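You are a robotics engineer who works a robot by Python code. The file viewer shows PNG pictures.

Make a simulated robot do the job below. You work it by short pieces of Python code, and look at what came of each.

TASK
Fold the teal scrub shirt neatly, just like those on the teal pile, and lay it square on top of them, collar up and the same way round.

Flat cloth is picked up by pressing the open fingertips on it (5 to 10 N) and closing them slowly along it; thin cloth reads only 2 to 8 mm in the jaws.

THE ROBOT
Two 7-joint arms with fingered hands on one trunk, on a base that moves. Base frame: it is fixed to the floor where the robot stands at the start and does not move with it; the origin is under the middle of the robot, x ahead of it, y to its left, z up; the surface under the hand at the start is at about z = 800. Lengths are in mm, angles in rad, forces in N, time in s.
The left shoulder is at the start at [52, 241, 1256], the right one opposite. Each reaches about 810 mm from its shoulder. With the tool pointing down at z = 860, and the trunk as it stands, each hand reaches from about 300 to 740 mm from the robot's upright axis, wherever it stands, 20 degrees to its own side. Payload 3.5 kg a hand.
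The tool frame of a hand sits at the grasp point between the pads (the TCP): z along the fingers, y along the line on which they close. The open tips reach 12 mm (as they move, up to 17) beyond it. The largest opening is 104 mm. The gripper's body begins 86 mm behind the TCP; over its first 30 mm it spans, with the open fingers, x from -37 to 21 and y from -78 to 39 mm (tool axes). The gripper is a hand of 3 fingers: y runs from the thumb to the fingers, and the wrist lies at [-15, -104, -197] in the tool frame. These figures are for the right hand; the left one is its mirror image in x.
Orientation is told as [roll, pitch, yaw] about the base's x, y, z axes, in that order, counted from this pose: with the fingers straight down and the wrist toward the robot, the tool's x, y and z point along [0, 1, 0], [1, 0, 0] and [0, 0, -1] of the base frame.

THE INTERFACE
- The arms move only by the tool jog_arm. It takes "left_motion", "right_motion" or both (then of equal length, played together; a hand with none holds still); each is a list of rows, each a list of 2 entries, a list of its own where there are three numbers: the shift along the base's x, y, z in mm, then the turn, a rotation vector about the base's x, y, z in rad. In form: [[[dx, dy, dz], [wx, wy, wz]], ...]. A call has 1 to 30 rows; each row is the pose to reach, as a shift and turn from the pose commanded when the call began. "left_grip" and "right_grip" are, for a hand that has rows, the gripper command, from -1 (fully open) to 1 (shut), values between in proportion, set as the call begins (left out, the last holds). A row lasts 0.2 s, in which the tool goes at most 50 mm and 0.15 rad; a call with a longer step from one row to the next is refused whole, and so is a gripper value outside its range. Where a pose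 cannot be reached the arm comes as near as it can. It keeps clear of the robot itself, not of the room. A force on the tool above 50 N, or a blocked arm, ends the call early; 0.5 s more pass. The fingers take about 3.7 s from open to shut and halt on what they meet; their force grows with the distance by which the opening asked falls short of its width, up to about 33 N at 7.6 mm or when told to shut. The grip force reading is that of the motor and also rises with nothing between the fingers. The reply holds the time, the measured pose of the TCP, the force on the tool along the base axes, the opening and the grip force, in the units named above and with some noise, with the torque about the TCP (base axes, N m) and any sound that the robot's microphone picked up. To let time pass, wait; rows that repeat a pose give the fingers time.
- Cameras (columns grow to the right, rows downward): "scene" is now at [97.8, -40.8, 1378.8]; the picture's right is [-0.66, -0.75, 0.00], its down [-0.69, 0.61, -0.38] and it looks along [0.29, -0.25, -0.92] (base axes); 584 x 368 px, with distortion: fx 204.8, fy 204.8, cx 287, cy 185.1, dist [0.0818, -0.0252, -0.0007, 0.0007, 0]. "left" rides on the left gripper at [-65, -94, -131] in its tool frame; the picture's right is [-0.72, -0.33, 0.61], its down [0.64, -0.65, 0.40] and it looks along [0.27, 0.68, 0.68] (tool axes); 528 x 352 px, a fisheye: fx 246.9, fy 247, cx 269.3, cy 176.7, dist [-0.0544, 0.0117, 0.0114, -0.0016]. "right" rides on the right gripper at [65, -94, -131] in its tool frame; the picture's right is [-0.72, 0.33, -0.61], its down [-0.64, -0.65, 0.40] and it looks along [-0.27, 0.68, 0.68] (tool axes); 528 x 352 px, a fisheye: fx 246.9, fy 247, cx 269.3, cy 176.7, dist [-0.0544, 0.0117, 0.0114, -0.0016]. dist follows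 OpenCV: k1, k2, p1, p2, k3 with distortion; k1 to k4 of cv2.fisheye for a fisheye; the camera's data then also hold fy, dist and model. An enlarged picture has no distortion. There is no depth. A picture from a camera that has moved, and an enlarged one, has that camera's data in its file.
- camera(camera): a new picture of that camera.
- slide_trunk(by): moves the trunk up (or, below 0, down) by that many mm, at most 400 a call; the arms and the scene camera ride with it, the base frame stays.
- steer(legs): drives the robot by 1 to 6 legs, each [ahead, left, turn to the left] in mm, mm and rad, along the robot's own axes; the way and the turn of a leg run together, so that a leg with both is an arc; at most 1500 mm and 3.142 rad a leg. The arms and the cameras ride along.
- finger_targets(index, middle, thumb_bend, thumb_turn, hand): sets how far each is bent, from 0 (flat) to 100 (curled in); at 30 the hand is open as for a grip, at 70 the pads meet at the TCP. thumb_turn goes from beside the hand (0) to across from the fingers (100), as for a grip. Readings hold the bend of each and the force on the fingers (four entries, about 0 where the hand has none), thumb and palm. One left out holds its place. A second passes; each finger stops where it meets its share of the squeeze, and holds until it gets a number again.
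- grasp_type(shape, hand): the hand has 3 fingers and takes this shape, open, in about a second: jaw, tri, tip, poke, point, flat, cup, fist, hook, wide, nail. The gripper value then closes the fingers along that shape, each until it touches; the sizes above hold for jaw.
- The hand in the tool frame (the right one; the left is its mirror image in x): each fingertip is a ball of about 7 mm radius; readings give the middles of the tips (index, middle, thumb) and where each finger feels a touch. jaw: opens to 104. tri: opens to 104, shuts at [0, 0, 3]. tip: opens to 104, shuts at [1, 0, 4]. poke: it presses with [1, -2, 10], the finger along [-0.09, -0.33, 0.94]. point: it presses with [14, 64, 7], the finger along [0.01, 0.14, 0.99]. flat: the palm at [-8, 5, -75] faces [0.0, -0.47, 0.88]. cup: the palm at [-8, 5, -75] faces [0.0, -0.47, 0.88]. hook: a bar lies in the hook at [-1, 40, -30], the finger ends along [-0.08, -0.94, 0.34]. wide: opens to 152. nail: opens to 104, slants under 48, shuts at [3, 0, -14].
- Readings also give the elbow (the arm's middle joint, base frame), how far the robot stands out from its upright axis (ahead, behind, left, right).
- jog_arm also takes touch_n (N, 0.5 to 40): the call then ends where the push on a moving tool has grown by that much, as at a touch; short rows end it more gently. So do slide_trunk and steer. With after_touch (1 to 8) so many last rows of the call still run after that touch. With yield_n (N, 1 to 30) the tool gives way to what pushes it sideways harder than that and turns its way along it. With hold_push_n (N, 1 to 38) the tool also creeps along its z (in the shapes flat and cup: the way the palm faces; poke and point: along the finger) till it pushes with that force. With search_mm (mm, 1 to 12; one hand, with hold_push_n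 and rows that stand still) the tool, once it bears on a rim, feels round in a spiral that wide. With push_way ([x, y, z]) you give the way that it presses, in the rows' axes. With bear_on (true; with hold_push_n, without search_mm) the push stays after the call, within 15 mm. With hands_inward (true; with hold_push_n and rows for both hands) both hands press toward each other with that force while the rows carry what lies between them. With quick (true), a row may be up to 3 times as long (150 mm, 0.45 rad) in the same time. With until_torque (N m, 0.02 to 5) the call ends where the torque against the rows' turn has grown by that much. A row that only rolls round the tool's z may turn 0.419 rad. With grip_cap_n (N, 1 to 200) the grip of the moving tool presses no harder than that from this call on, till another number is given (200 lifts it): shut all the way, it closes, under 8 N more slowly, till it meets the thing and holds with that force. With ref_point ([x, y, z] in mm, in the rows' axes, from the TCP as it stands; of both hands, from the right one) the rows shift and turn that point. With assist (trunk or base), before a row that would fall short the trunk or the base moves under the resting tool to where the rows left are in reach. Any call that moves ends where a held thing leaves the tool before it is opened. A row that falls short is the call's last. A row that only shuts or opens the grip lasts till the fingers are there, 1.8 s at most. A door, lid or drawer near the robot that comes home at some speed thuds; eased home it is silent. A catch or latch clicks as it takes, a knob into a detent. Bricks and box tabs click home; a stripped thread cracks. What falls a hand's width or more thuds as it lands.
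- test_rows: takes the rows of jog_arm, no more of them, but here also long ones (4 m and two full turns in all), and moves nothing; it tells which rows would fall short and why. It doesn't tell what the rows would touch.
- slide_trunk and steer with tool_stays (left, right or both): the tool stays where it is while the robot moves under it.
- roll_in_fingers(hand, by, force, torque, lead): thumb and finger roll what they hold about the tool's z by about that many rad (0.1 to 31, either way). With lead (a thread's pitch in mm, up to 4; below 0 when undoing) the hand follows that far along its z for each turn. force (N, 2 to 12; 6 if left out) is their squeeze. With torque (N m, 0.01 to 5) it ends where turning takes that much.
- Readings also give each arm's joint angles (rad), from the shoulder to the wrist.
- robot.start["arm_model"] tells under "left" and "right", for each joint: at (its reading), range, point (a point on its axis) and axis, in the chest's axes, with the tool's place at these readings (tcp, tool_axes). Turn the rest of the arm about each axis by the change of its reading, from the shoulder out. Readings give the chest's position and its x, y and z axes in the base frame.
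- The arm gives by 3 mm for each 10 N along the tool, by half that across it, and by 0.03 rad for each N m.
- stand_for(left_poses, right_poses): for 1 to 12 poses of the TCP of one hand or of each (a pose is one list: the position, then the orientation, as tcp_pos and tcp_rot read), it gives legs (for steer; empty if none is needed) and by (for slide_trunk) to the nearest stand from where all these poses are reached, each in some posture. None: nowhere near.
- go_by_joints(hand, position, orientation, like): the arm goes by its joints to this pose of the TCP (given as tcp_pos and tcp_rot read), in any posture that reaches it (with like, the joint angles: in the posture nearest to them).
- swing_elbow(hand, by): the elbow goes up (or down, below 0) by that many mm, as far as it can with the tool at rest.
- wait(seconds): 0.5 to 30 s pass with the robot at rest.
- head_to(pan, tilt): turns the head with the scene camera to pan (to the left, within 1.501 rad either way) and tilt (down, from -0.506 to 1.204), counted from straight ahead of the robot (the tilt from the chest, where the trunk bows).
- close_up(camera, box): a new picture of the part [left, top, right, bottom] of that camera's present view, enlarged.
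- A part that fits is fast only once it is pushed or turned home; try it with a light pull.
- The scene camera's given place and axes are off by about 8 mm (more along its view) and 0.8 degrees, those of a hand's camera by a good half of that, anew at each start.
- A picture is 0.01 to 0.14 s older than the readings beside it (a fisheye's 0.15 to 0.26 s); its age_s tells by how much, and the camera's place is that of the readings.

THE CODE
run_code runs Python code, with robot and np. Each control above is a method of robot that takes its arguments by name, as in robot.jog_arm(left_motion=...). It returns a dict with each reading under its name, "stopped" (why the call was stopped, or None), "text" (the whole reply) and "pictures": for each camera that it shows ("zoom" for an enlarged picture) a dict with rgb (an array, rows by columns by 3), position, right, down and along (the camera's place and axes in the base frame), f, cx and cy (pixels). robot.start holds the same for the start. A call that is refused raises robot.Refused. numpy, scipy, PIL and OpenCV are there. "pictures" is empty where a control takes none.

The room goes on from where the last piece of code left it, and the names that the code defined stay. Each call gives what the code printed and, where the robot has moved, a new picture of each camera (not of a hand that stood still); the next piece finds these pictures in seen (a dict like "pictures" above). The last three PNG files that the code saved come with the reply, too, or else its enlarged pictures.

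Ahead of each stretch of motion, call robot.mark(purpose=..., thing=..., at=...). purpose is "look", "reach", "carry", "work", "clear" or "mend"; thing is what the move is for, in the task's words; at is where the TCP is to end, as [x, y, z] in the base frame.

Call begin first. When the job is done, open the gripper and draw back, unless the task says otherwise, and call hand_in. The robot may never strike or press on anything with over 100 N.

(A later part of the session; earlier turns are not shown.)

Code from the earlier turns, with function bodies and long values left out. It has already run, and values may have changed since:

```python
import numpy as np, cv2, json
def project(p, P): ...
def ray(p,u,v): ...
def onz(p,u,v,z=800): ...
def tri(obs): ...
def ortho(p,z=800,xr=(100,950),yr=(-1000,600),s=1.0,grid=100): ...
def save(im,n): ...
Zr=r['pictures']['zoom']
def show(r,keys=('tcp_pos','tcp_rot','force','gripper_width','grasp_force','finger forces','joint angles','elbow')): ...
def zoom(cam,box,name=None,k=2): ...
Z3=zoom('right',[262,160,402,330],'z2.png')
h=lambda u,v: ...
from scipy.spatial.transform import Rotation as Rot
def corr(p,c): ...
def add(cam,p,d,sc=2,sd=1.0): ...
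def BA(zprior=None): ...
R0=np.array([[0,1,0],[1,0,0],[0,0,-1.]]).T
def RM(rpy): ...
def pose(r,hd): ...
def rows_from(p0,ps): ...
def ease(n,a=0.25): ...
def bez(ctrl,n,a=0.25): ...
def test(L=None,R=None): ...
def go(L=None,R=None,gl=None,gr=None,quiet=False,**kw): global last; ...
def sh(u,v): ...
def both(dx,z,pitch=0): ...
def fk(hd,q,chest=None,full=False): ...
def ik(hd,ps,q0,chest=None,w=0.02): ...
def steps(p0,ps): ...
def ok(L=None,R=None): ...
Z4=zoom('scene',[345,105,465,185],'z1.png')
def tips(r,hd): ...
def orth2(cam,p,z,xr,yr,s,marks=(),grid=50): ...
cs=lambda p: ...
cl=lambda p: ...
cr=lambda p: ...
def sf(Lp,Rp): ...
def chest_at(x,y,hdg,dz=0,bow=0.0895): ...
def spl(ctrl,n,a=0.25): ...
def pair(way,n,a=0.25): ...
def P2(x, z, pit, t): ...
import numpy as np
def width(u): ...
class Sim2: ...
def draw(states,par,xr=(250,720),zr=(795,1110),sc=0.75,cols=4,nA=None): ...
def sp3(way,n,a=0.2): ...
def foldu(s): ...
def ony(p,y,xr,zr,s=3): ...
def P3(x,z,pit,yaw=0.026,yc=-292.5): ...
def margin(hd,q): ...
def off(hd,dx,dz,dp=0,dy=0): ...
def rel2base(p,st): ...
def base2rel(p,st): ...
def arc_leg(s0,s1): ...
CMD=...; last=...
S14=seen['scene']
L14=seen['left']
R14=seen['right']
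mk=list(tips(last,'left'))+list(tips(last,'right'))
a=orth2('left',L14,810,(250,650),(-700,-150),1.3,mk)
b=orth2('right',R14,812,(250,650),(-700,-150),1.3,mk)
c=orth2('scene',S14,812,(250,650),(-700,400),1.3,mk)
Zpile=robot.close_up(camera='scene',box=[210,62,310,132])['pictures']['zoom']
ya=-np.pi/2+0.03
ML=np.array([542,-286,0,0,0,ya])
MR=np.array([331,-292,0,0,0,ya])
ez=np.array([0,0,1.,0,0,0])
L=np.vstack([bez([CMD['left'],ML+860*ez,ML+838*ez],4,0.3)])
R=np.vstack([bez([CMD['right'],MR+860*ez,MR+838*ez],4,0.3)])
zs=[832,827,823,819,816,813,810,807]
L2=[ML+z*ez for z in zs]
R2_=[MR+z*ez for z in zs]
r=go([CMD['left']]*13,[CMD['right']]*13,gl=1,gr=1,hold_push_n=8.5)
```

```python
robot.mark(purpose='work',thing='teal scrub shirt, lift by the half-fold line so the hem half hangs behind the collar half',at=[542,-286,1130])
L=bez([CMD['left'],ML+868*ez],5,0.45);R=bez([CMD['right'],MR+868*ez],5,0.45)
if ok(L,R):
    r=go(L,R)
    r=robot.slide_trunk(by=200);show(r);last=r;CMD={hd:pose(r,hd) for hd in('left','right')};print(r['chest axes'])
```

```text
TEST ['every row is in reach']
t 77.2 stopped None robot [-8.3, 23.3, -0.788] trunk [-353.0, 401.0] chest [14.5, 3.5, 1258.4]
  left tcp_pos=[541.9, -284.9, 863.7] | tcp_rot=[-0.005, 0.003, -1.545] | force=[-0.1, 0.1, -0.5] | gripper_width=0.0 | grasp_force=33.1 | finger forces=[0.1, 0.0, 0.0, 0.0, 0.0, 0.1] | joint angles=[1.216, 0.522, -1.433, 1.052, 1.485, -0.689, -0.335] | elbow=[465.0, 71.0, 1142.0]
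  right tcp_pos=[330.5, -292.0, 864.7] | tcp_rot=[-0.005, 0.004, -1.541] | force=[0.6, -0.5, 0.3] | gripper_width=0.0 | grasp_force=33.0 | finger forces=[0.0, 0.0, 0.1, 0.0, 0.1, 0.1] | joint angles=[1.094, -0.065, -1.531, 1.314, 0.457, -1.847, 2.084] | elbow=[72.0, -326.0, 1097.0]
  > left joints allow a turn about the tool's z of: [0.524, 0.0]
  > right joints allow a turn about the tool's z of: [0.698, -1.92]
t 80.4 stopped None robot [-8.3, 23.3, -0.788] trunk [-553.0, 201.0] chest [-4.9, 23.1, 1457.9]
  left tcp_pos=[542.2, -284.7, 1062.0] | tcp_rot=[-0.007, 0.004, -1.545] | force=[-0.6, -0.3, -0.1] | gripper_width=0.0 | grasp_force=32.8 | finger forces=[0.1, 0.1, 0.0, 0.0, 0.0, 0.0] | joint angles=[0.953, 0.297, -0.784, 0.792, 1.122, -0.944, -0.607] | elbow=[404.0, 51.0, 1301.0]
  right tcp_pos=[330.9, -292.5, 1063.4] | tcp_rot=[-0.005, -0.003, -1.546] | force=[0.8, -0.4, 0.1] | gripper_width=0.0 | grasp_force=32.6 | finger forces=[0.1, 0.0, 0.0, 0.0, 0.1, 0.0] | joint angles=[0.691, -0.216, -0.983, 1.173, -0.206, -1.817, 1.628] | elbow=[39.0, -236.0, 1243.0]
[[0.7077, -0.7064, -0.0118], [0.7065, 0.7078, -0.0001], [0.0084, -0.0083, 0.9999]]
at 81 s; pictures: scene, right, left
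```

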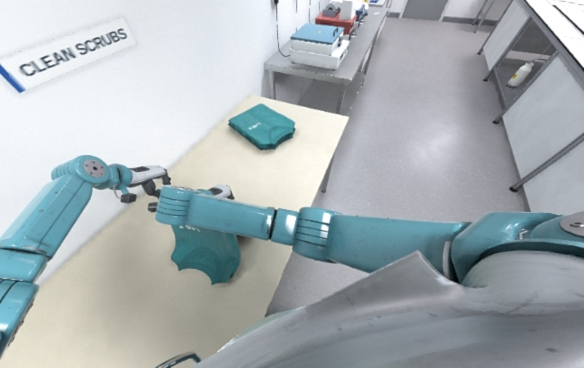

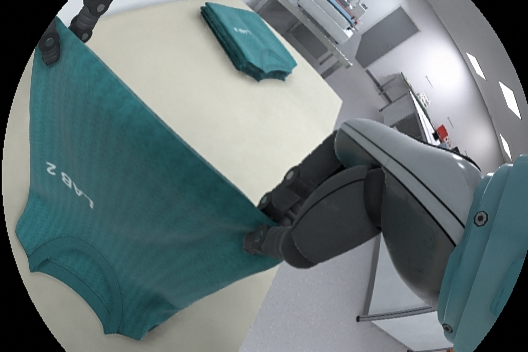

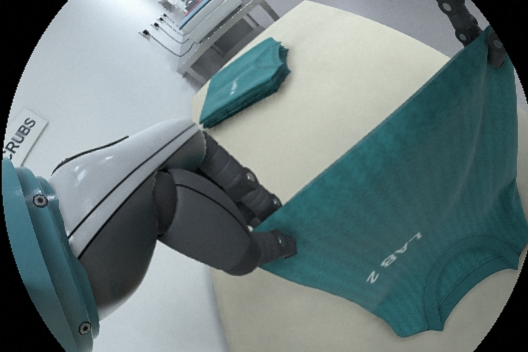

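```python
S15=seen['scene'];L15=seen['left'];R15=seen['right']
def chest2(x,y,hdg,dz):
    bow=max(0.0,0.0895-0.000388*dz);Rz=Rot.from_euler('z',hdg).as_matrix()
    return np.array([x,y,0])+Rz@np.array([355*np.sin(bow),0,1258.5+dz]),Rz@Rot.from_euler('y',bow).as_matrix()
PA=-0.402;e1=np.array([np.cos(PA),np.sin(PA)]);e2=np.array([-np.sin(PA),np.cos(PA)]);C2=-709;HW=105.7
def PP(s,z,pit,c2=None,pa=None):
    c2=C2 if c2 is None else c2
    return np.r_[s*e1+(c2+HW)*e2,z,0,pit,PA],np.r_[s*e1+(c2-HW)*e2,z,0,pit,PA]
q0=np.array([1.0,0.5,-0.9,1.3,0.7,-1.1,0.7])
def evalst(st,dz,poses):
    out=[];ql=q0.copy();qr=q0.copy();ch=chest2(*st,dz)
    for p in poses:
        a,b=PP(*p);ql,el,_=ik('left',a,ql,ch);qr,er,_=ik('right',b,qr,ch)
        ml,mr=margin('left',ql),margin('right',qr)
        out.append(f"[{el:.0f} {ml.min():.2f}@{ml.argmin()+1} {er:.0f} {mr.min():.2f}@{mr.argmin()+1}]")
    return ' '.join(out)
poses=[(750,1215,-0.45),(900,1030,-0.2),(1061,872,0),(1061,872,-0.15),(1061,872,0.15)]
for dz in(-100,-200):
    for hg,y0 in((-0.1,-1000),(-0.2,-930),(-0.2,-1000),(-0.3,-860),(-0.3,-930)):
        print(dz,hg,y0,evalst((0,y0,hg),dz,poses))
```

```text
-100 -0.1 -1000 [0 0.18@4 0 0.15@6] [0 0.63@4 0 0.45@6] [3 0.16@4 0 0.59@2] [0 0.58@2 0 0.64@2] [23 0.16@4 0 0.51@2]
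-100 -0.2 -930 [0 0.14@4 0 0.18@6] [0 0.60@4 0 0.50@6] [1 0.17@4 0 0.56@2] [0 0.59@2 0 0.63@2] [21 0.16@4 0 0.42@2]
-100 -0.2 -1000 [0 0.11@4 0 0.18@6] [0 0.52@4 0 0.48@6] [0 0.68@2 0 0.38@2] [0 0.80@2 0 0.45@2] [5 0.16@4 0 0.20@2]
-100 -0.3 -860 [0 0.15@4 0 0.22@6] [0 0.62@4 0 0.57@6] [4 0.16@4 0 0.44@2] [0 0.56@2 0 0.56@2] [23 0.16@4 11 0.16@4]
-100 -0.3 -930 [0 0.07@4 0 0.22@6] [0 0.49@4 0 0.53@6] [0 0.70@2 0 0.31@2] [0 0.81@2 0 0.42@2] [3 0.16@4 10 0.12@2]
-200 -0.1 -1000 [0 0.39@6 0 0.05@6] [0 0.69@4 0 0.39@6] [0 0.55@2 0 0.65@2] [0 0.69@2 0 0.63@6] [10 0.16@4 0 0.59@2]
-200 -0.2 -930 [0 0.32@6 0 0.10@6] [0 0.65@6 0 0.44@6] [0 0.56@2 0 0.63@2] [0 0.70@2 0 0.69@2] [8 0.16@4 0 0.53@2]
-200 -0.2 -1000 [0 0.32@6 0 0.09@6] [0 0.58@4 0 0.43@6] [0 0.79@2 0 0.46@2] [0 0.90@2 0 0.52@2] [0 0.52@4 0 0.36@2]
-200 -0.3 -860 [0 0.27@6 0 0.15@6] [0 0.61@6 0 0.50@6] [0 0.53@2 0 0.55@2] [0 0.67@2 0 0.65@2] [11 0.16@4 0 0.30@4]
-200 -0.3 -930 [0 0.25@6 0 0.14@6] [0 0.56@4 0 0.48@6] [0 0.80@2 0 0.42@2] [0 0.90@2 0 0.51@2] [0 0.58@4 0 0.21@2]
at 81 s; pictures: none, as the robot has not moved
```

```python
STa=np.array(last['robot x, y, heading']);ST2=np.array([0,-985,-0.2])
def mid2pair(c,hw=HW):
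    n=np.array([-np.sin(c[5]),np.cos(c[5])]);a=np.array(c,float);b=a.copy();a[:2]+=hw*n;b[:2]-=hw*n;return a,b
def midpath(ctrl,n,a=0.25,hw=HW,f=None):
    M=(f or spl)(ctrl,n,a);P=[mid2pair(m,hw) for m in M];return np.array([p[0] for p in P]),np.array([p[1] for p in P])
c0=(CMD['left']+CMD['right'])/2;d=CMD['left'][:2]-CMD['right'][:2];print(c0,np.linalg.norm(d)/2,np.arctan2(d[1],d[0])-np.pi/2)
c0[3:]=[0,0,np.arctan2(d[1],d[0])-np.pi/2]
cE=(PP(745,1222,-0.1)[0]+PP(745,1222,-0.1)[1])/2
cC=rel2base(base2rel(cE,ST2),STa);print(cC.round(2))
for zz in(1100,1120,1140,1160): print(zz,ok(*midpath([c0,np.r_[c0[:2],zz,c0[3:]]],4,f=bez)))
w1=np.r_[c0[:2],1115,c0[3:]];w2=c0+0.12*(cC-c0);w2[2]=1165;w3=c0+0.5*(cC-c0);w3[2]=1205
L,R=midpath([c0,w1,w2,w3,cC],24,0.25);print(steps(CMD['left'],L),steps(CMD['right'],R));print(np.c_[(L+R)[:,:3]/2,L[:,5]*100].round().T);ok(L,R)
```

```text
[ 4.3655e+02 -2.8860e+02  1.0627e+03 -6.0000e-03  5.0000e-04 -1.5455e+00] 105.72195845707745 -1.5338987406338087
[ 3.5411e+02 -1.6899e+02  1.2220e+03  0.0000e+00 -1.0000e-01 -9.9000e-01]
TEST ['every row is in reach']
1100 True
TEST ['every row is in reach']
1120 True
TEST ['every row is in reach']
1140 True
TEST ['every row is in reach']
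1160 True
(15.8, 0.043) (14.3, 0.043)
[[ 437.  437.  437.  437.  437.  436.  435.  433.  429.  425.  420.  415.
   409.  403.  397.  391.  385.  379.  372.  367.  362.  358.  356.  354.]
 [-289. -289. -289. -290. -289. -288. -286. -283. -278. -272. -265. -257.
  -249. -241. -232. -223. -214. -205. -195. -187. -180. -175. -171. -169.]
 [1066. 1072. 1080. 1090. 1103. 1117. 1131. 1145. 1157. 1168. 1178. 1186.
  1193. 1198. 1203. 1208. 1211. 1214. 1217. 1218. 1220. 1221. 1222. 1222.]
 [-153. -154. -154. -154. -154. -153. -152. -151. -149. -146. -143. -139.
  -135. -132. -128. -124. -119. -115. -111. -107. -104. -102. -100.  -99.]]
TEST ['every row is in reach']
at 82 s; pictures: scene
```

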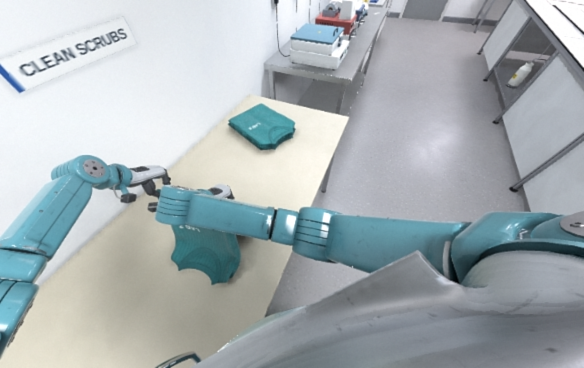

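```python
w1=np.r_[c0[:2],1130,c0[3:]];w2=c0+0.1*(cC-c0);w2[2]=1178;w3=c0+0.5*(cC-c0);w3[2]=1212
L,R=midpath([c0,w1,w2,w3,cC],22,0.25)
robot.mark(purpose='carry',thing='folded teal scrub shirt, to the teal pile',at=[450,-846,1222])
if ok(L,R): r=go(L,R)
```

```text
TEST ['every row is in reach']
t 86.5 stopped None robot [-8.3, 23.3, -0.788] trunk [-553.0, 201.0] chest [-5.2, 23.3, 1459.4]
  left tcp_pos=[442.5, -110.9, 1223.0] | tcp_rot=[0.004, -0.1, -0.991] | force=[-0.2, -0.6, -1.0] | gripper_width=0.0 | grasp_force=33.0 | finger forces=[0.0, 0.0, 0.0, 0.0, 0.0, 0.0] | joint angles=[0.571, 0.935, -0.597, 2.344, 0.674, -1.449, 0.768] | elbow=[430.0, 258.0, 1309.0]
  right tcp_pos=[265.0, -226.5, 1222.8] | tcp_rot=[-0.005, -0.098, -0.986] | force=[1.3, -0.1, 0.4] | gripper_width=0.0 | grasp_force=32.7 | finger forces=[0.0, 0.0, 0.0, 0.1, 0.0, 0.0] | joint angles=[1.574, 0.093, -1.738, 2.047, 0.866, -1.845, 2.121] | elbow=[54.0, -375.0, 1452.0]
  > left joints allow a turn about the tool's z of: [3.84, -0.698]
  > right joints allow a turn about the tool's z of: [1.047, -1.571]
at 87 s; pictures: scene, right, left
```

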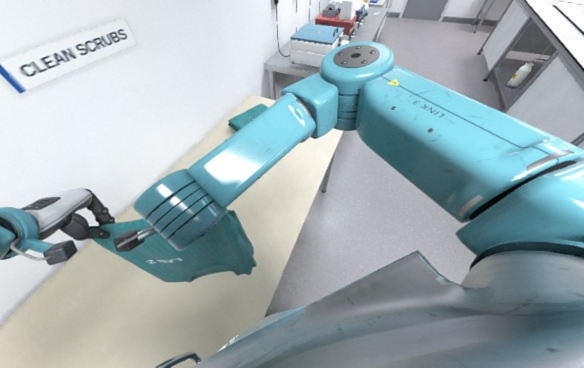

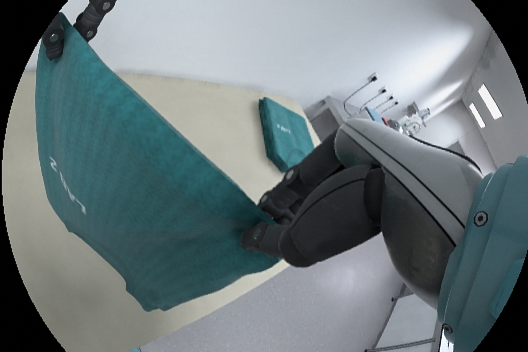

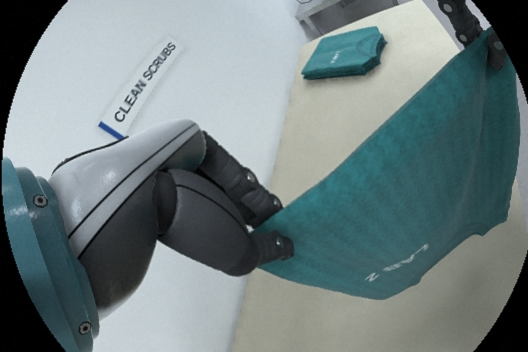

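```python
S16=seen['scene'];L16=seen['left'];R16=seen['right']
Za=zoom('scene',[90,190,270,300],'z1.png');Zb=zoom('right',[40,180,260,330],'z2.png');Zc=zoom('left',[350,170,520,310],'z3.png')
```

```text
at 92 s; pictures: z1.png, z2.png, z3.png
```

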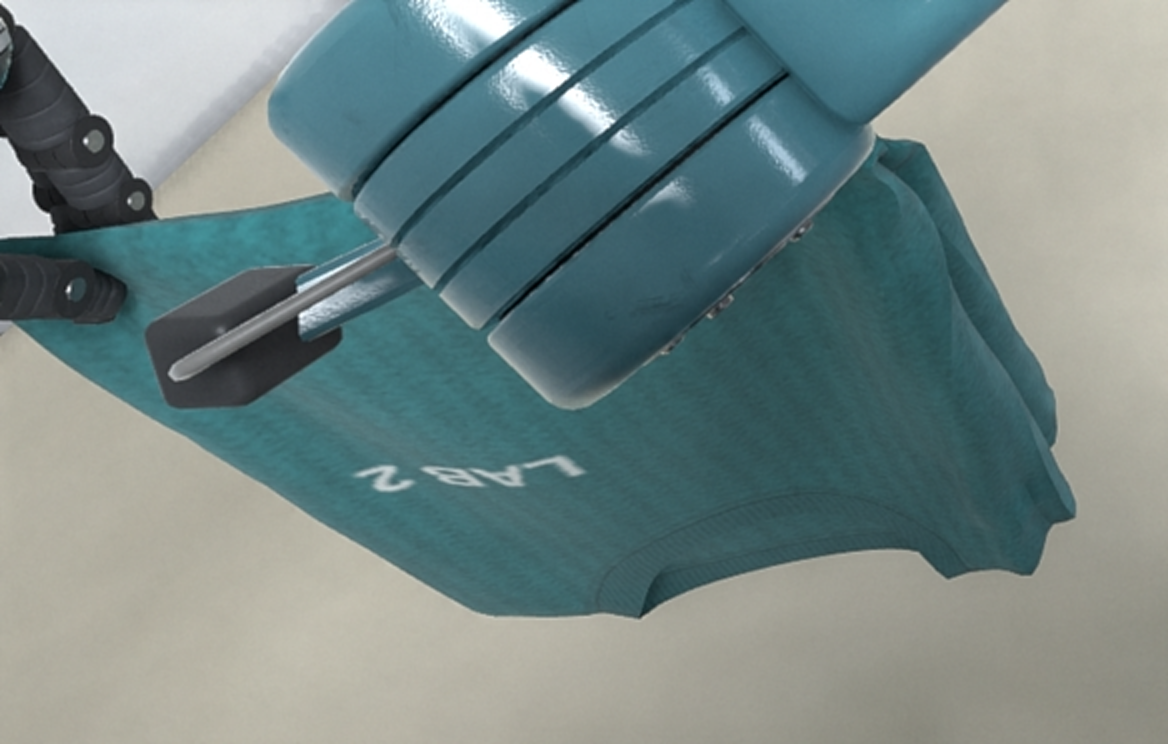

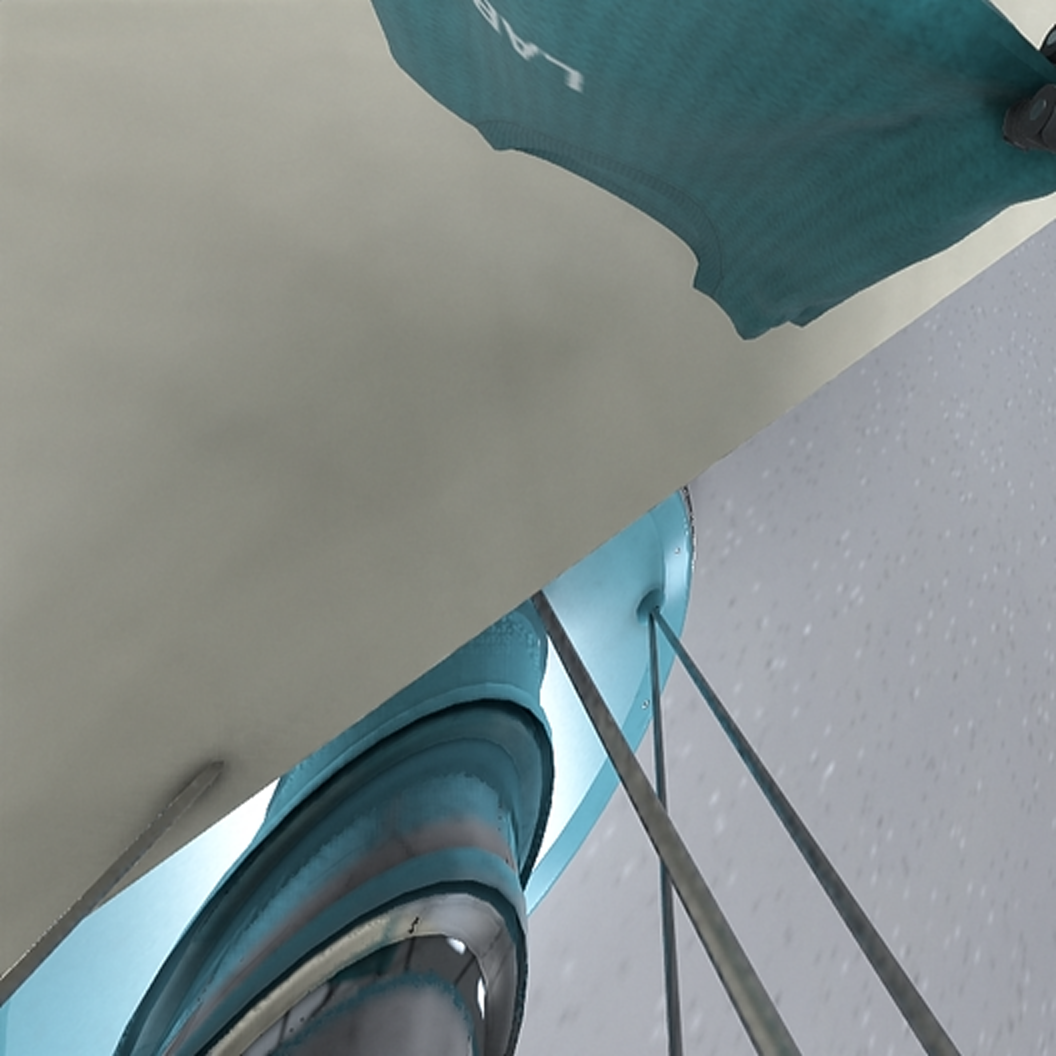

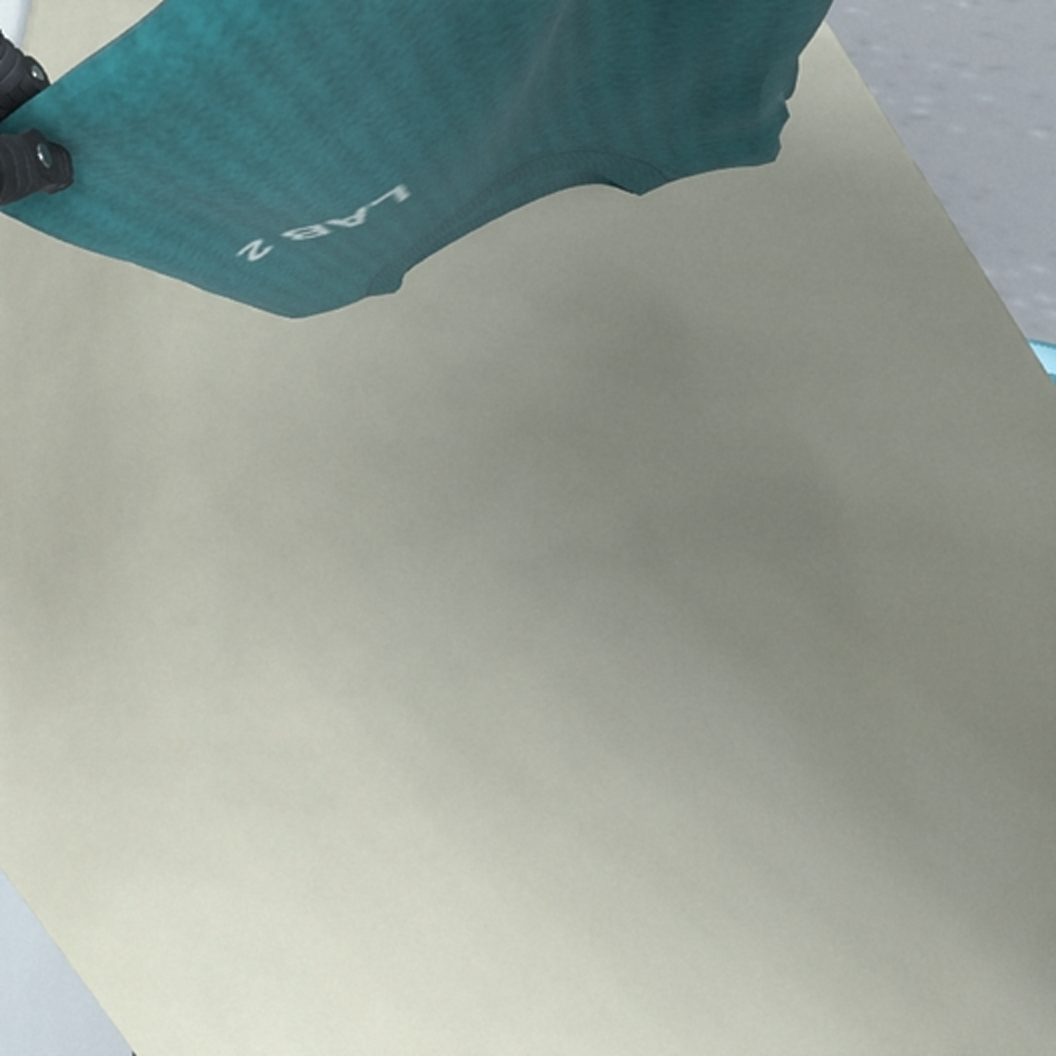

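```python
p=onz(cr(Zb),*h(218,768),801);print('strut at table',p.round(),base2rel(np.r_[p,0,0,0],STa)[:2].round())
for uv in((540,595),(280,780),(690,485),(1050,222)): print('edge',onz(cr(Zb),*h(*uv),801).round())
for n,o in(('collar L',[(cs(Za),*h(641,618)),(cr(Zb),*h(498,149)),(cl(Zc),*h(399,292))]),('collar R',[(cs(Za),*h(948,578)),(cr(Zb),*h(694,287)),(cl(Zc),*h(641,195))]),('shoulder L',[(cs(Za),*h(485,613)),(cr(Zb),*h(398,62)),(cl(Zc),*h(293,318))]),('shoulder R',[(cs(Za),*h(1031,574)),(cr(Zb),*h(747,339)),(cl(Zc),*h(776,161))]),('pleat R',[(cs(Za),*h(1075,517)),(cr(Zb),*h(803,326))])):
    X,res=tri(o);print(n,X.round(),np.round(res,1),'rel to mid',base2rel(np.r_[X,0,0,0],np.array([353.8,-168.7,-0.99]))[:3].round())
Zd=zoom('right',[0,200,200,352],'z1.png')
```

```text
strut at table [168.  16. 801.] [129. 120.]
edge [142. -81. 801.]
edge [147.   3. 801.]
edge [ 139. -154.  801.]
edge [ 122. -544.  801.]
collar L [ 387. -105.  888.] [0.6 4.3 3.7] rel to mid [-35.  63. 888.]
collar R [ 259. -174.  883.] [0.6 2.2 2.8] rel to mid [-47. -82. 883.]
shoulder L [451. -78. 899.] [0.8 2.9 3.7] rel to mid [-22. 132. 899.]
shoulder R [ 214. -186.  912.] [0.3 2.7 3. ] rel to mid [ -62. -126.  912.]
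pleat R [ 204. -215.  925.] [1. 1.] rel to mid [ -44. -151.  925.]
at 96 s; pictures: z1.png
```

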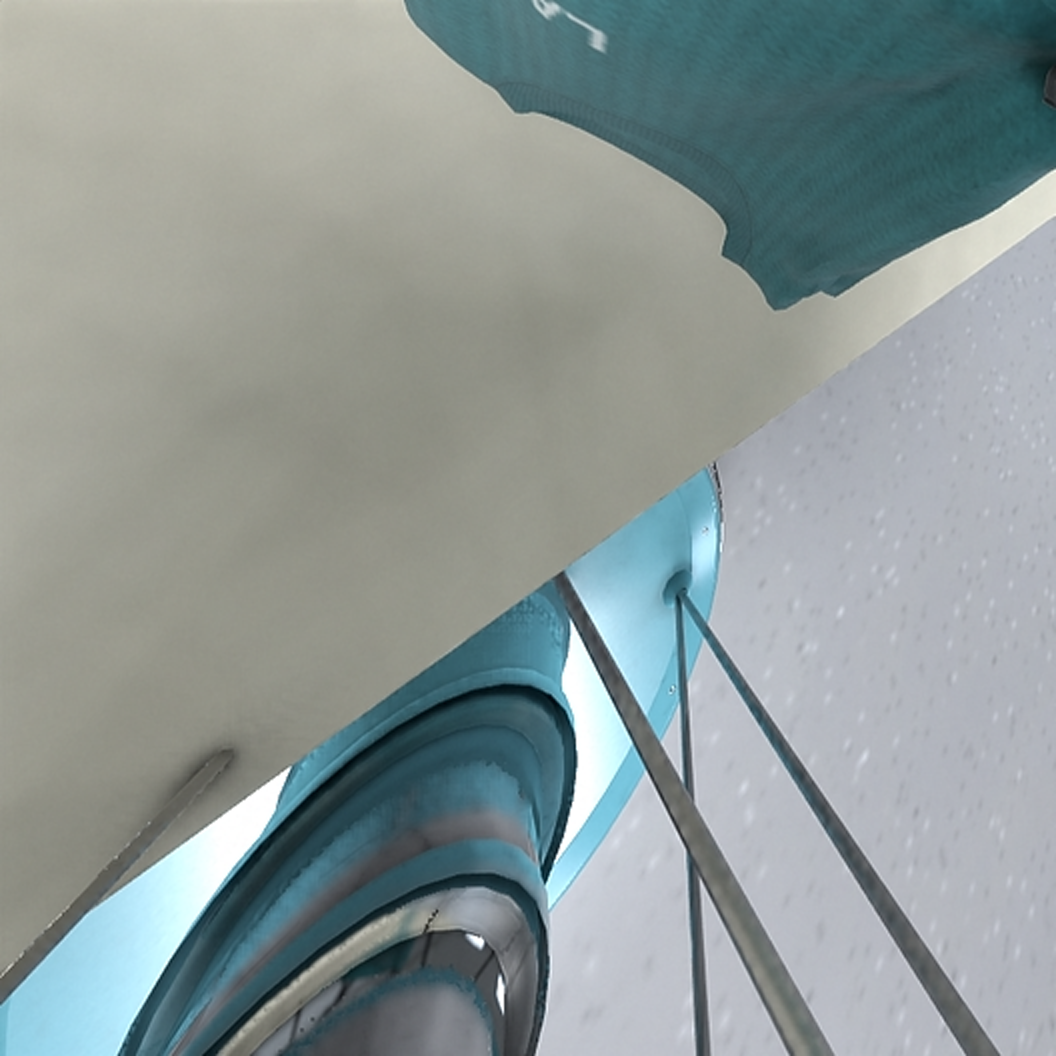

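```python
p=cr(Zd)
def relray(u,v):
    w=ray(p,*h(u,v));o=base2rel(np.r_[p['position'],0,0,0],STa)[:3];c,s=np.cos(STa[2]),np.sin(STa[2])
    return o,np.array([c*w[0]+s*w[1],-s*w[0]+c*w[1],w[2]])
for n,uv in(('ring1 right',(575,745)),('low right',(568,625)),('ring2 right',(547,915)),('left',(290,768)),('left2',(280,810)),('left3',(135,1015)),('base',(722,520))):
    o,w=relray(*uv);t=-(o[:2]@w[:2])/(w[:2]@w[:2]);X=o+t*w;print(n,X.round(),np.linalg.norm(X[:2]).round())
for z in(700,750,800):
    print(z,[ (lambda o,w:(o+(z-o[2])/w[2]*w)[:2].round().tolist())(*relray(*uv)) for uv in((575,745),(555,700),(505,686),(430,705),(350,755),(270,830),(180,940))])
for z in(950,1000,1050):
    print(z,[ (lambda o,w:(o+(z-o[2])/w[2]*w)[:2].round().tolist())(*relray(*uv)) for uv in((547,930),(520,885),(460,873),(400,890),(300,950),(200,1040))])
# table edge from the head camera
print([onz(cs(S14),*uv,801)[:2].round().tolist() for uv in((361,89),(330,166),(262,324))])
for xx in(0,10,20,30,45,60):
    print(xx,robot.stand_for(left_poses=[[745+xx,-964,872,0,0,PA]],right_poses=[[658+xx,-1170,872,0,0,PA]])['text'].replace('\n',' '))
```

```text
ring1 right [ 49. -66. 550.] 83.0
low right [ 48. -65. 269.] 81.0
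ring2 right [ 39. -57. 709.] 69.0
left [ -4.  91. 347.] 91.0
left2 [ -6.  81. 405.] 82.0
left3 [ -4.  91. 600.] 91.0
base [175. -93. 594.] 198.0
700 [[92.0, -34.0], [110.0, -11.0], [117.0, 19.0], [113.0, 51.0], [98.0, 74.0], [78.0, 87.0], [51.0, 94.0]]
750 [[107.0, -24.0], [124.0, -2.0], [130.0, 26.0], [125.0, 55.0], [112.0, 76.0], [93.0, 88.0], [68.0, 95.0]]
800 [[121.0, -13.0], [137.0, 7.0], [142.0, 32.0], [138.0, 59.0], [126.0, 78.0], [109.0, 90.0], [86.0, 96.0]]
950 [[127.0, 2.0], [137.0, 16.0], [141.0, 36.0], [140.0, 51.0], [133.0, 68.0], [123.0, 79.0]]
1000 [[146.0, 14.0], [155.0, 27.0], [159.0, 45.0], [158.0, 58.0], [152.0, 73.0], [142.0, 82.0]]
1050 [[165.0, 27.0], [173.0, 38.0], [176.0, 53.0], [175.0, 64.0], [170.0, 77.0], [162.0, 86.0]]
[[93.0, -1323.0], [108.0, -678.0], [136.0, -108.0]]
0 legs: None by: None
10 legs: None by: None
20 legs: None by: None
30 legs: None by: None
45 legs: None by: None
60 legs: None by: None
at 100 s; pictures: scene
```

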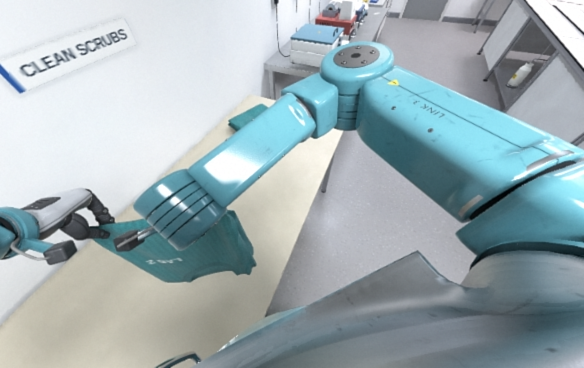

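```python
res=[]
for hg in(-0.1,-0.15,-0.2,-0.25,-0.3,-0.35):
    for y0 in range(-1100,-860,20):
        cp,ca=chest2(-22,y0,hg,-100);dd=[]
        for hd,p in zip(('left','right'),PP(1061,872,-0.1)):
            sg=1 if hd=='left' else -1
            W=p[:3]+RM(p[3:]).as_matrix()@R0@np.array([15*sg,-104,-197.]);Sh=cp+ca@np.array([20,240.5*sg,0]);dd.append(np.linalg.norm(W-Sh))
        res.append((round(max(dd)),hg,y0,np.round(dd).tolist()))
for x in sorted(res)[:8]: print(x)
print(evalst((-22,-980,-0.25),-100,[(900,1030,-0.2),(1061,872,0),(1061,872,-0.1),(1085,868,-0.3)]))
print(evalst((-22,-980,-0.25),200,[(730,1222,-0.1),(800,1110,-0.1),(860,1060,-0.15),(900,1030,-0.2)]))
for z in(905,925): print(base2rel(np.r_[onz(cs(Za),*h(1055,440),z),0,0,0],np.array([353.8,-168.7,-0.99]))[:3].round())
```

```text
(567, -0.2, -1000, [567.0, 566.0])
(569, -0.15, -1060, [568.0, 569.0])
(570, -0.2, -1020, [563.0, 570.0])
(571, -0.25, -960, [566.0, 571.0])
(571, -0.15, -1040, [571.0, 563.0])
(572, -0.25, -940, [572.0, 568.0])
(572, -0.2, -980, [572.0, 562.0])
(574, -0.25, -980, [560.0, 574.0])
[0 0.58@4 0 0.34@6] [0 0.45@4 3 0.09@2] [0 0.71@2 0 0.24@2] [0 0.73@2 0 0.26@2]
[0 0.15@4 0 0.24@6] [0 0.56@4 0 0.45@6] [0 0.90@4 0 0.47@2] [0 1.02@2 0 0.40@2]
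[   2. -143.  905.]
[  -6. -145.  925.]
at 100 s; pictures: none, as the robot has not moved
```

```python
ST2=np.array([-26,-1000,-0.2]);leg=arc_leg(STa,ST2);print(leg)
robot.mark(purpose='carry',thing='folded teal scrub shirt, to the teal pile',at=[424,-861,1222])
r=robot.steer(legs=[leg]);show(r);last=r;CMD={hd:pose(r,hd) for hd in('left','right')}
m=(CMD['left']+CMD['right'])/2;print(m[:2]@e1,m[:2]@e2)
```

```text
[476.4, -922.6, 0.588]
t 105.4 stopped None robot [-25.0, -998.0, -0.203] trunk [-553.0, 201.0] chest [-20.6, -995.7, 1459.4]
  left tcp_pos=[427.1, -861.9, 1222.9] | tcp_rot=[0.003, -0.1, -0.41] | force=[0.1, -0.9, -0.7] | gripper_width=0.0 | grasp_force=33.1 | finger forces=[0.1, 0.0, 0.1, 0.1, 0.0, 0.1] | joint angles=[0.572, 0.935, -0.597, 2.344, 0.674, -1.449, 0.766] | elbow=[214.0, -561.0, 1309.0]
  right tcp_pos=[342.6, -1055.7, 1222.8] | tcp_rot=[-0.005, -0.098, -0.403] | force=[1.0, 0.3, 0.9] | gripper_width=0.0 | grasp_force=32.8 | finger forces=[0.0, 0.0, 0.0, 0.0, 0.0, 0.0] | joint angles=[1.574, 0.093, -1.738, 2.047, 0.866, -1.847, 2.121] | elbow=[247.0, -1296.0, 1452.0]
729.3096647451337 -731.7884772318711
at 106 s; pictures: scene, right, left
```

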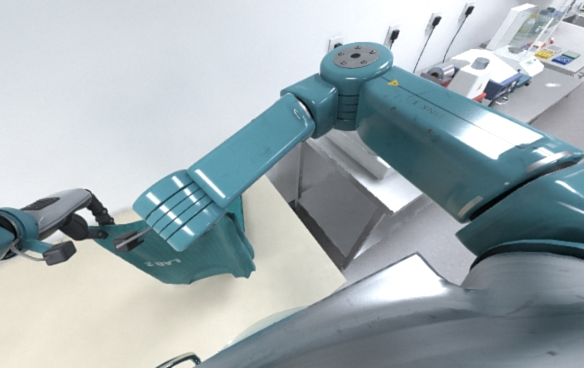

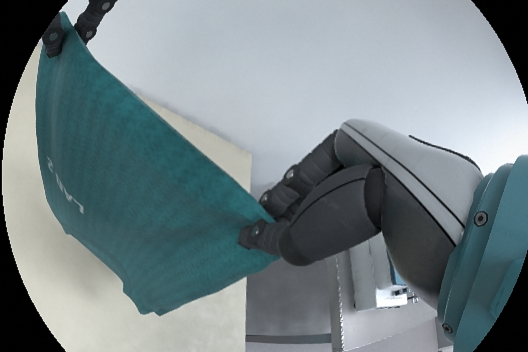

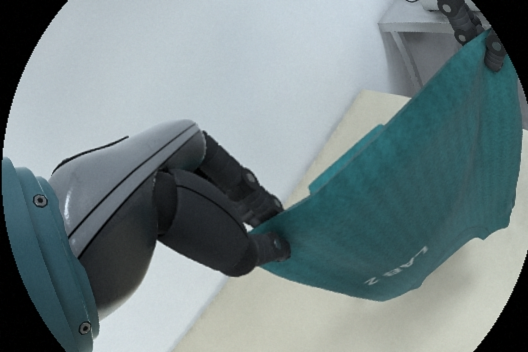

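```python
S17=seen['scene'];L17=seen['left'];R17=seen['right']
Zf=zoom('left',[295,105,400,210],'z1.png')
save(cv2.resize(Zpile['rgb'],None,fx=2,fy=2,interpolation=cv2.INTER_CUBIC),'z2.png')
ims=[orth2(c,p,848,(330,830),(-1250,-780),1.0) for c,p in(('scene',Z4),('scene',Zpile),('left',Zf),('left',L15),('right',R15),('scene',S15))]
save(np.vstack([np.hstack(ims[:3]),np.hstack(ims[3:])]),'o1.png')
```

```text
at 107 s; pictures: z1.png, z2.png, o1.png
```

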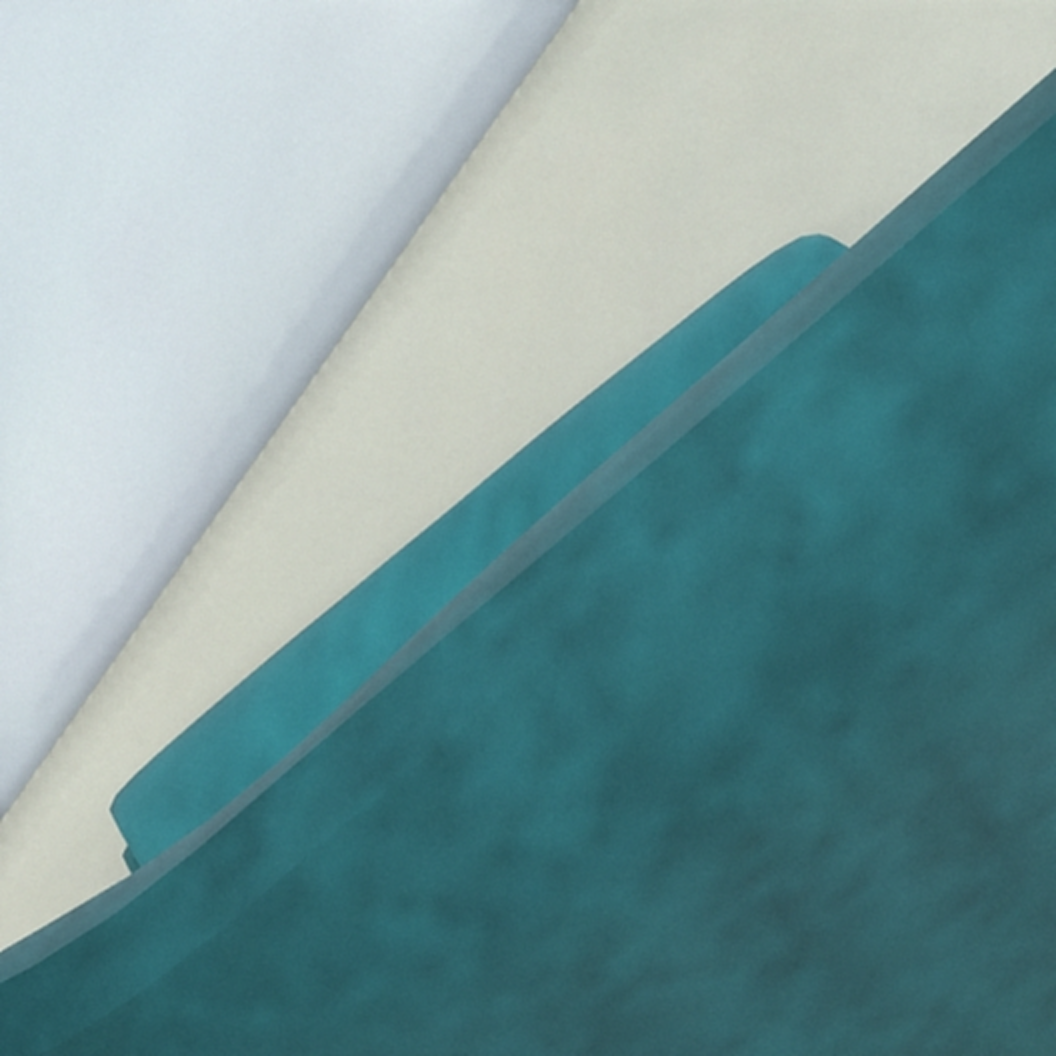

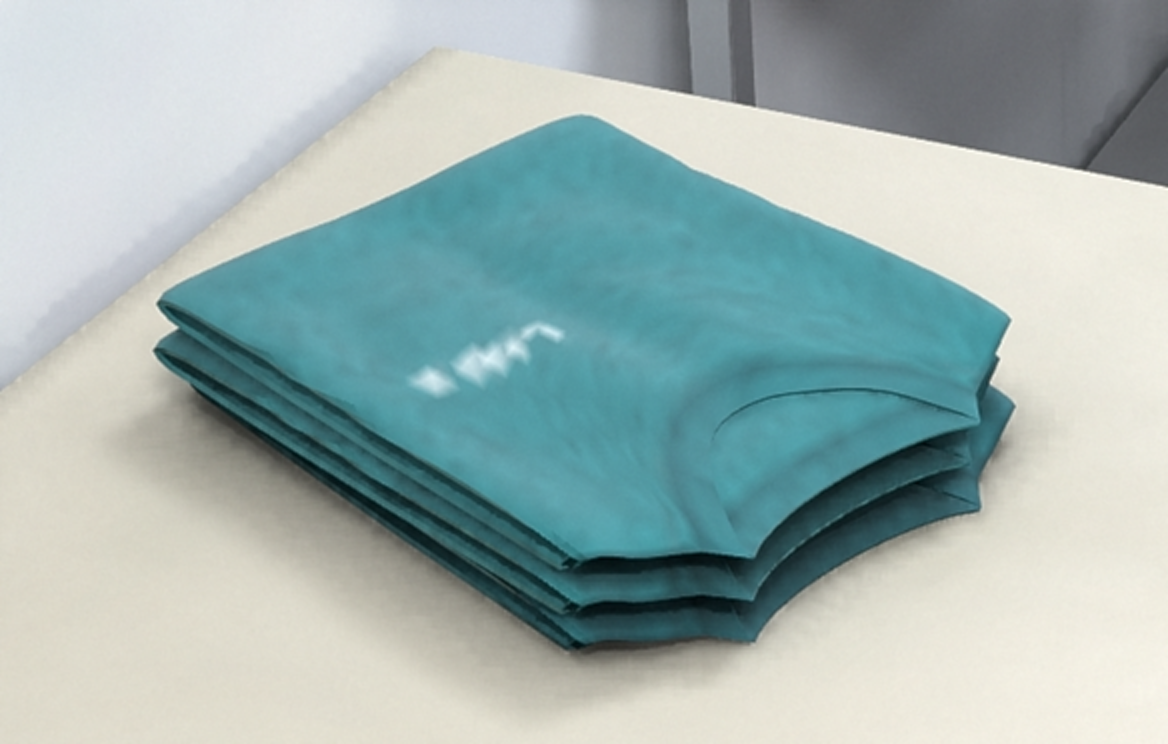

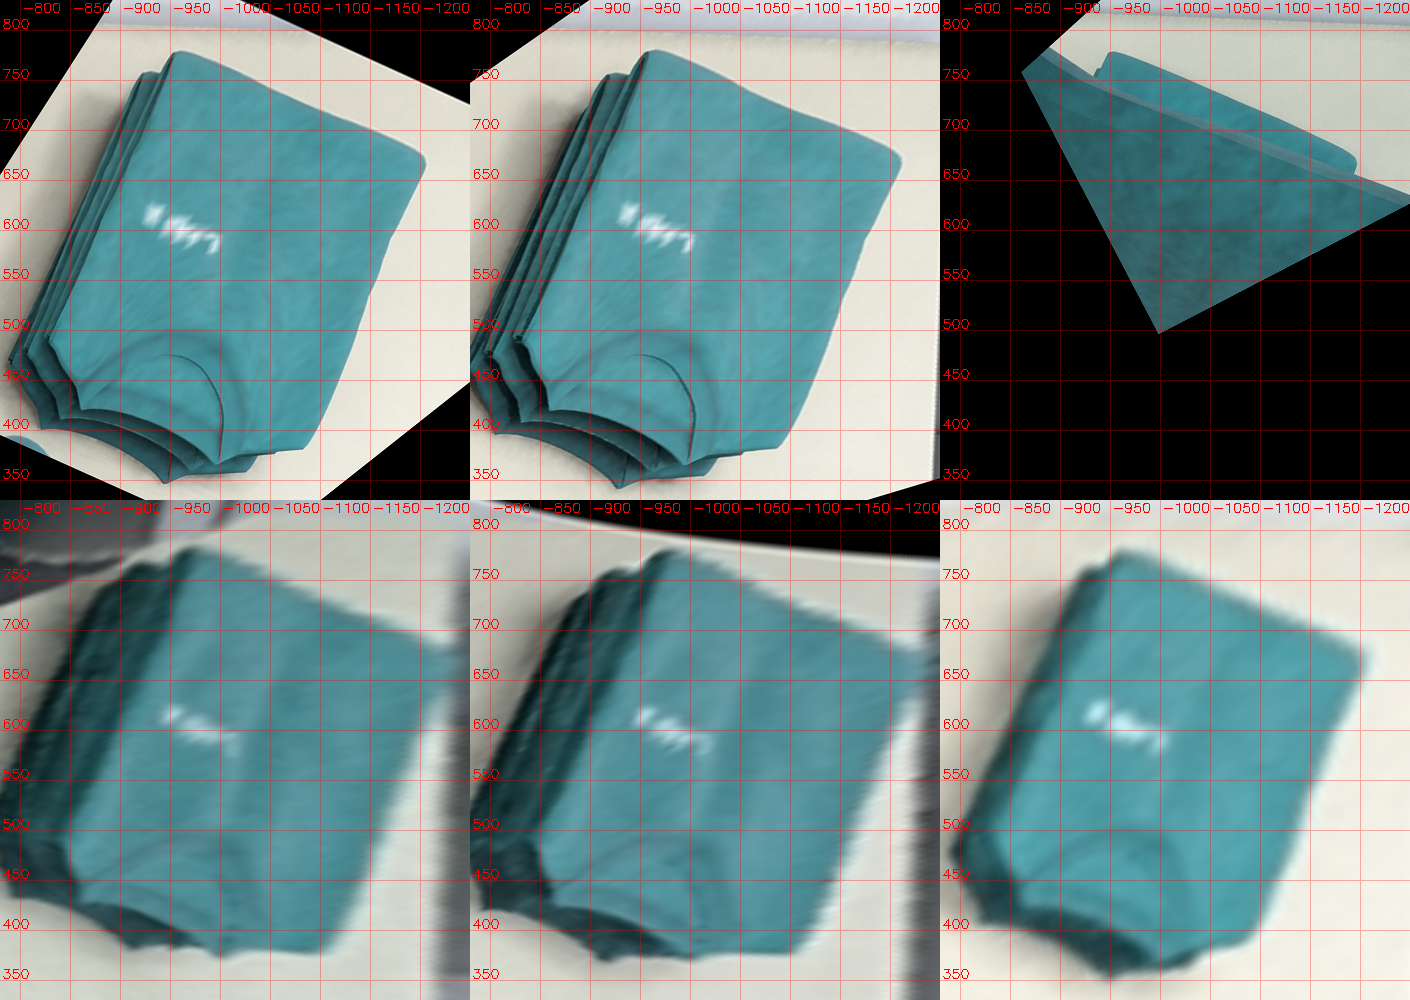

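```python
PC={}
for n,o in dict(FL=[(cl(Zf),*h(111,808)),(cs(Zpile),*h(158,303)),(cs(Z4),*h(163,85))],FR=[(cl(Zf),*h(822,237)),(cs(Zpile),*h(590,117)),(cs(Z4),*h(717,78))],
 Lsh=[(cs(Zpile),*h(572,560)),(cs(Z4),*h(325,528)),(cr(Zr),104,160),(cr(Z3),*h(232,287))],Rsh=[(cs(Zpile),*h(1009,321)),(cs(Z4),*h(1023,526)),(cr(Zr),241,373),(cr(Z3),*h(597,875))],
 Lc=[(cs(Zpile),*h(753,558)),(cs(Z4),*h(518,628)),(cr(Zr),120,238)],Rc=[(cs(Zpile),*h(977,424)),(cs(Z4),*h(896,617)),(cr(Zr),197,356),(cr(Z3),*h(458,817))]).items():
    X,res=tri(o);PC[n]=X;print(n,X.round(),np.round(res,1),'s,c',round(X[:2]@e1),round(X[:2]@e2))
Za=zoom('scene',[90,190,270,300],'z1.png');Zb=zoom('right',[50,200,200,330],'z2.png');Zc=zoom('left',[370,190,520,310],'z3.png')
```

```text
FL [ 772. -948.  853.] [1.  0.1 0.9] s,c 1081 -570
FR [  656. -1189.   859.] [1.6 1.5 0.2] s,c 1069 -837
Lsh [ 490. -826.  850.] [0.9 2.2 2.8 0.5] s,c 774 -568
Rsh [  379. -1075.   853.] [0.3 0.4 0.4 0.3] s,c 770 -841
Lc [ 425. -869.  841.] [0.7 0.7 1.3] s,c 731 -633
Rc [  369. -1004.   842.] [0.9 1.  1.2 0.2] s,c 733 -780
at 107 s; pictures: z1.png, z2.png, z3.png
```

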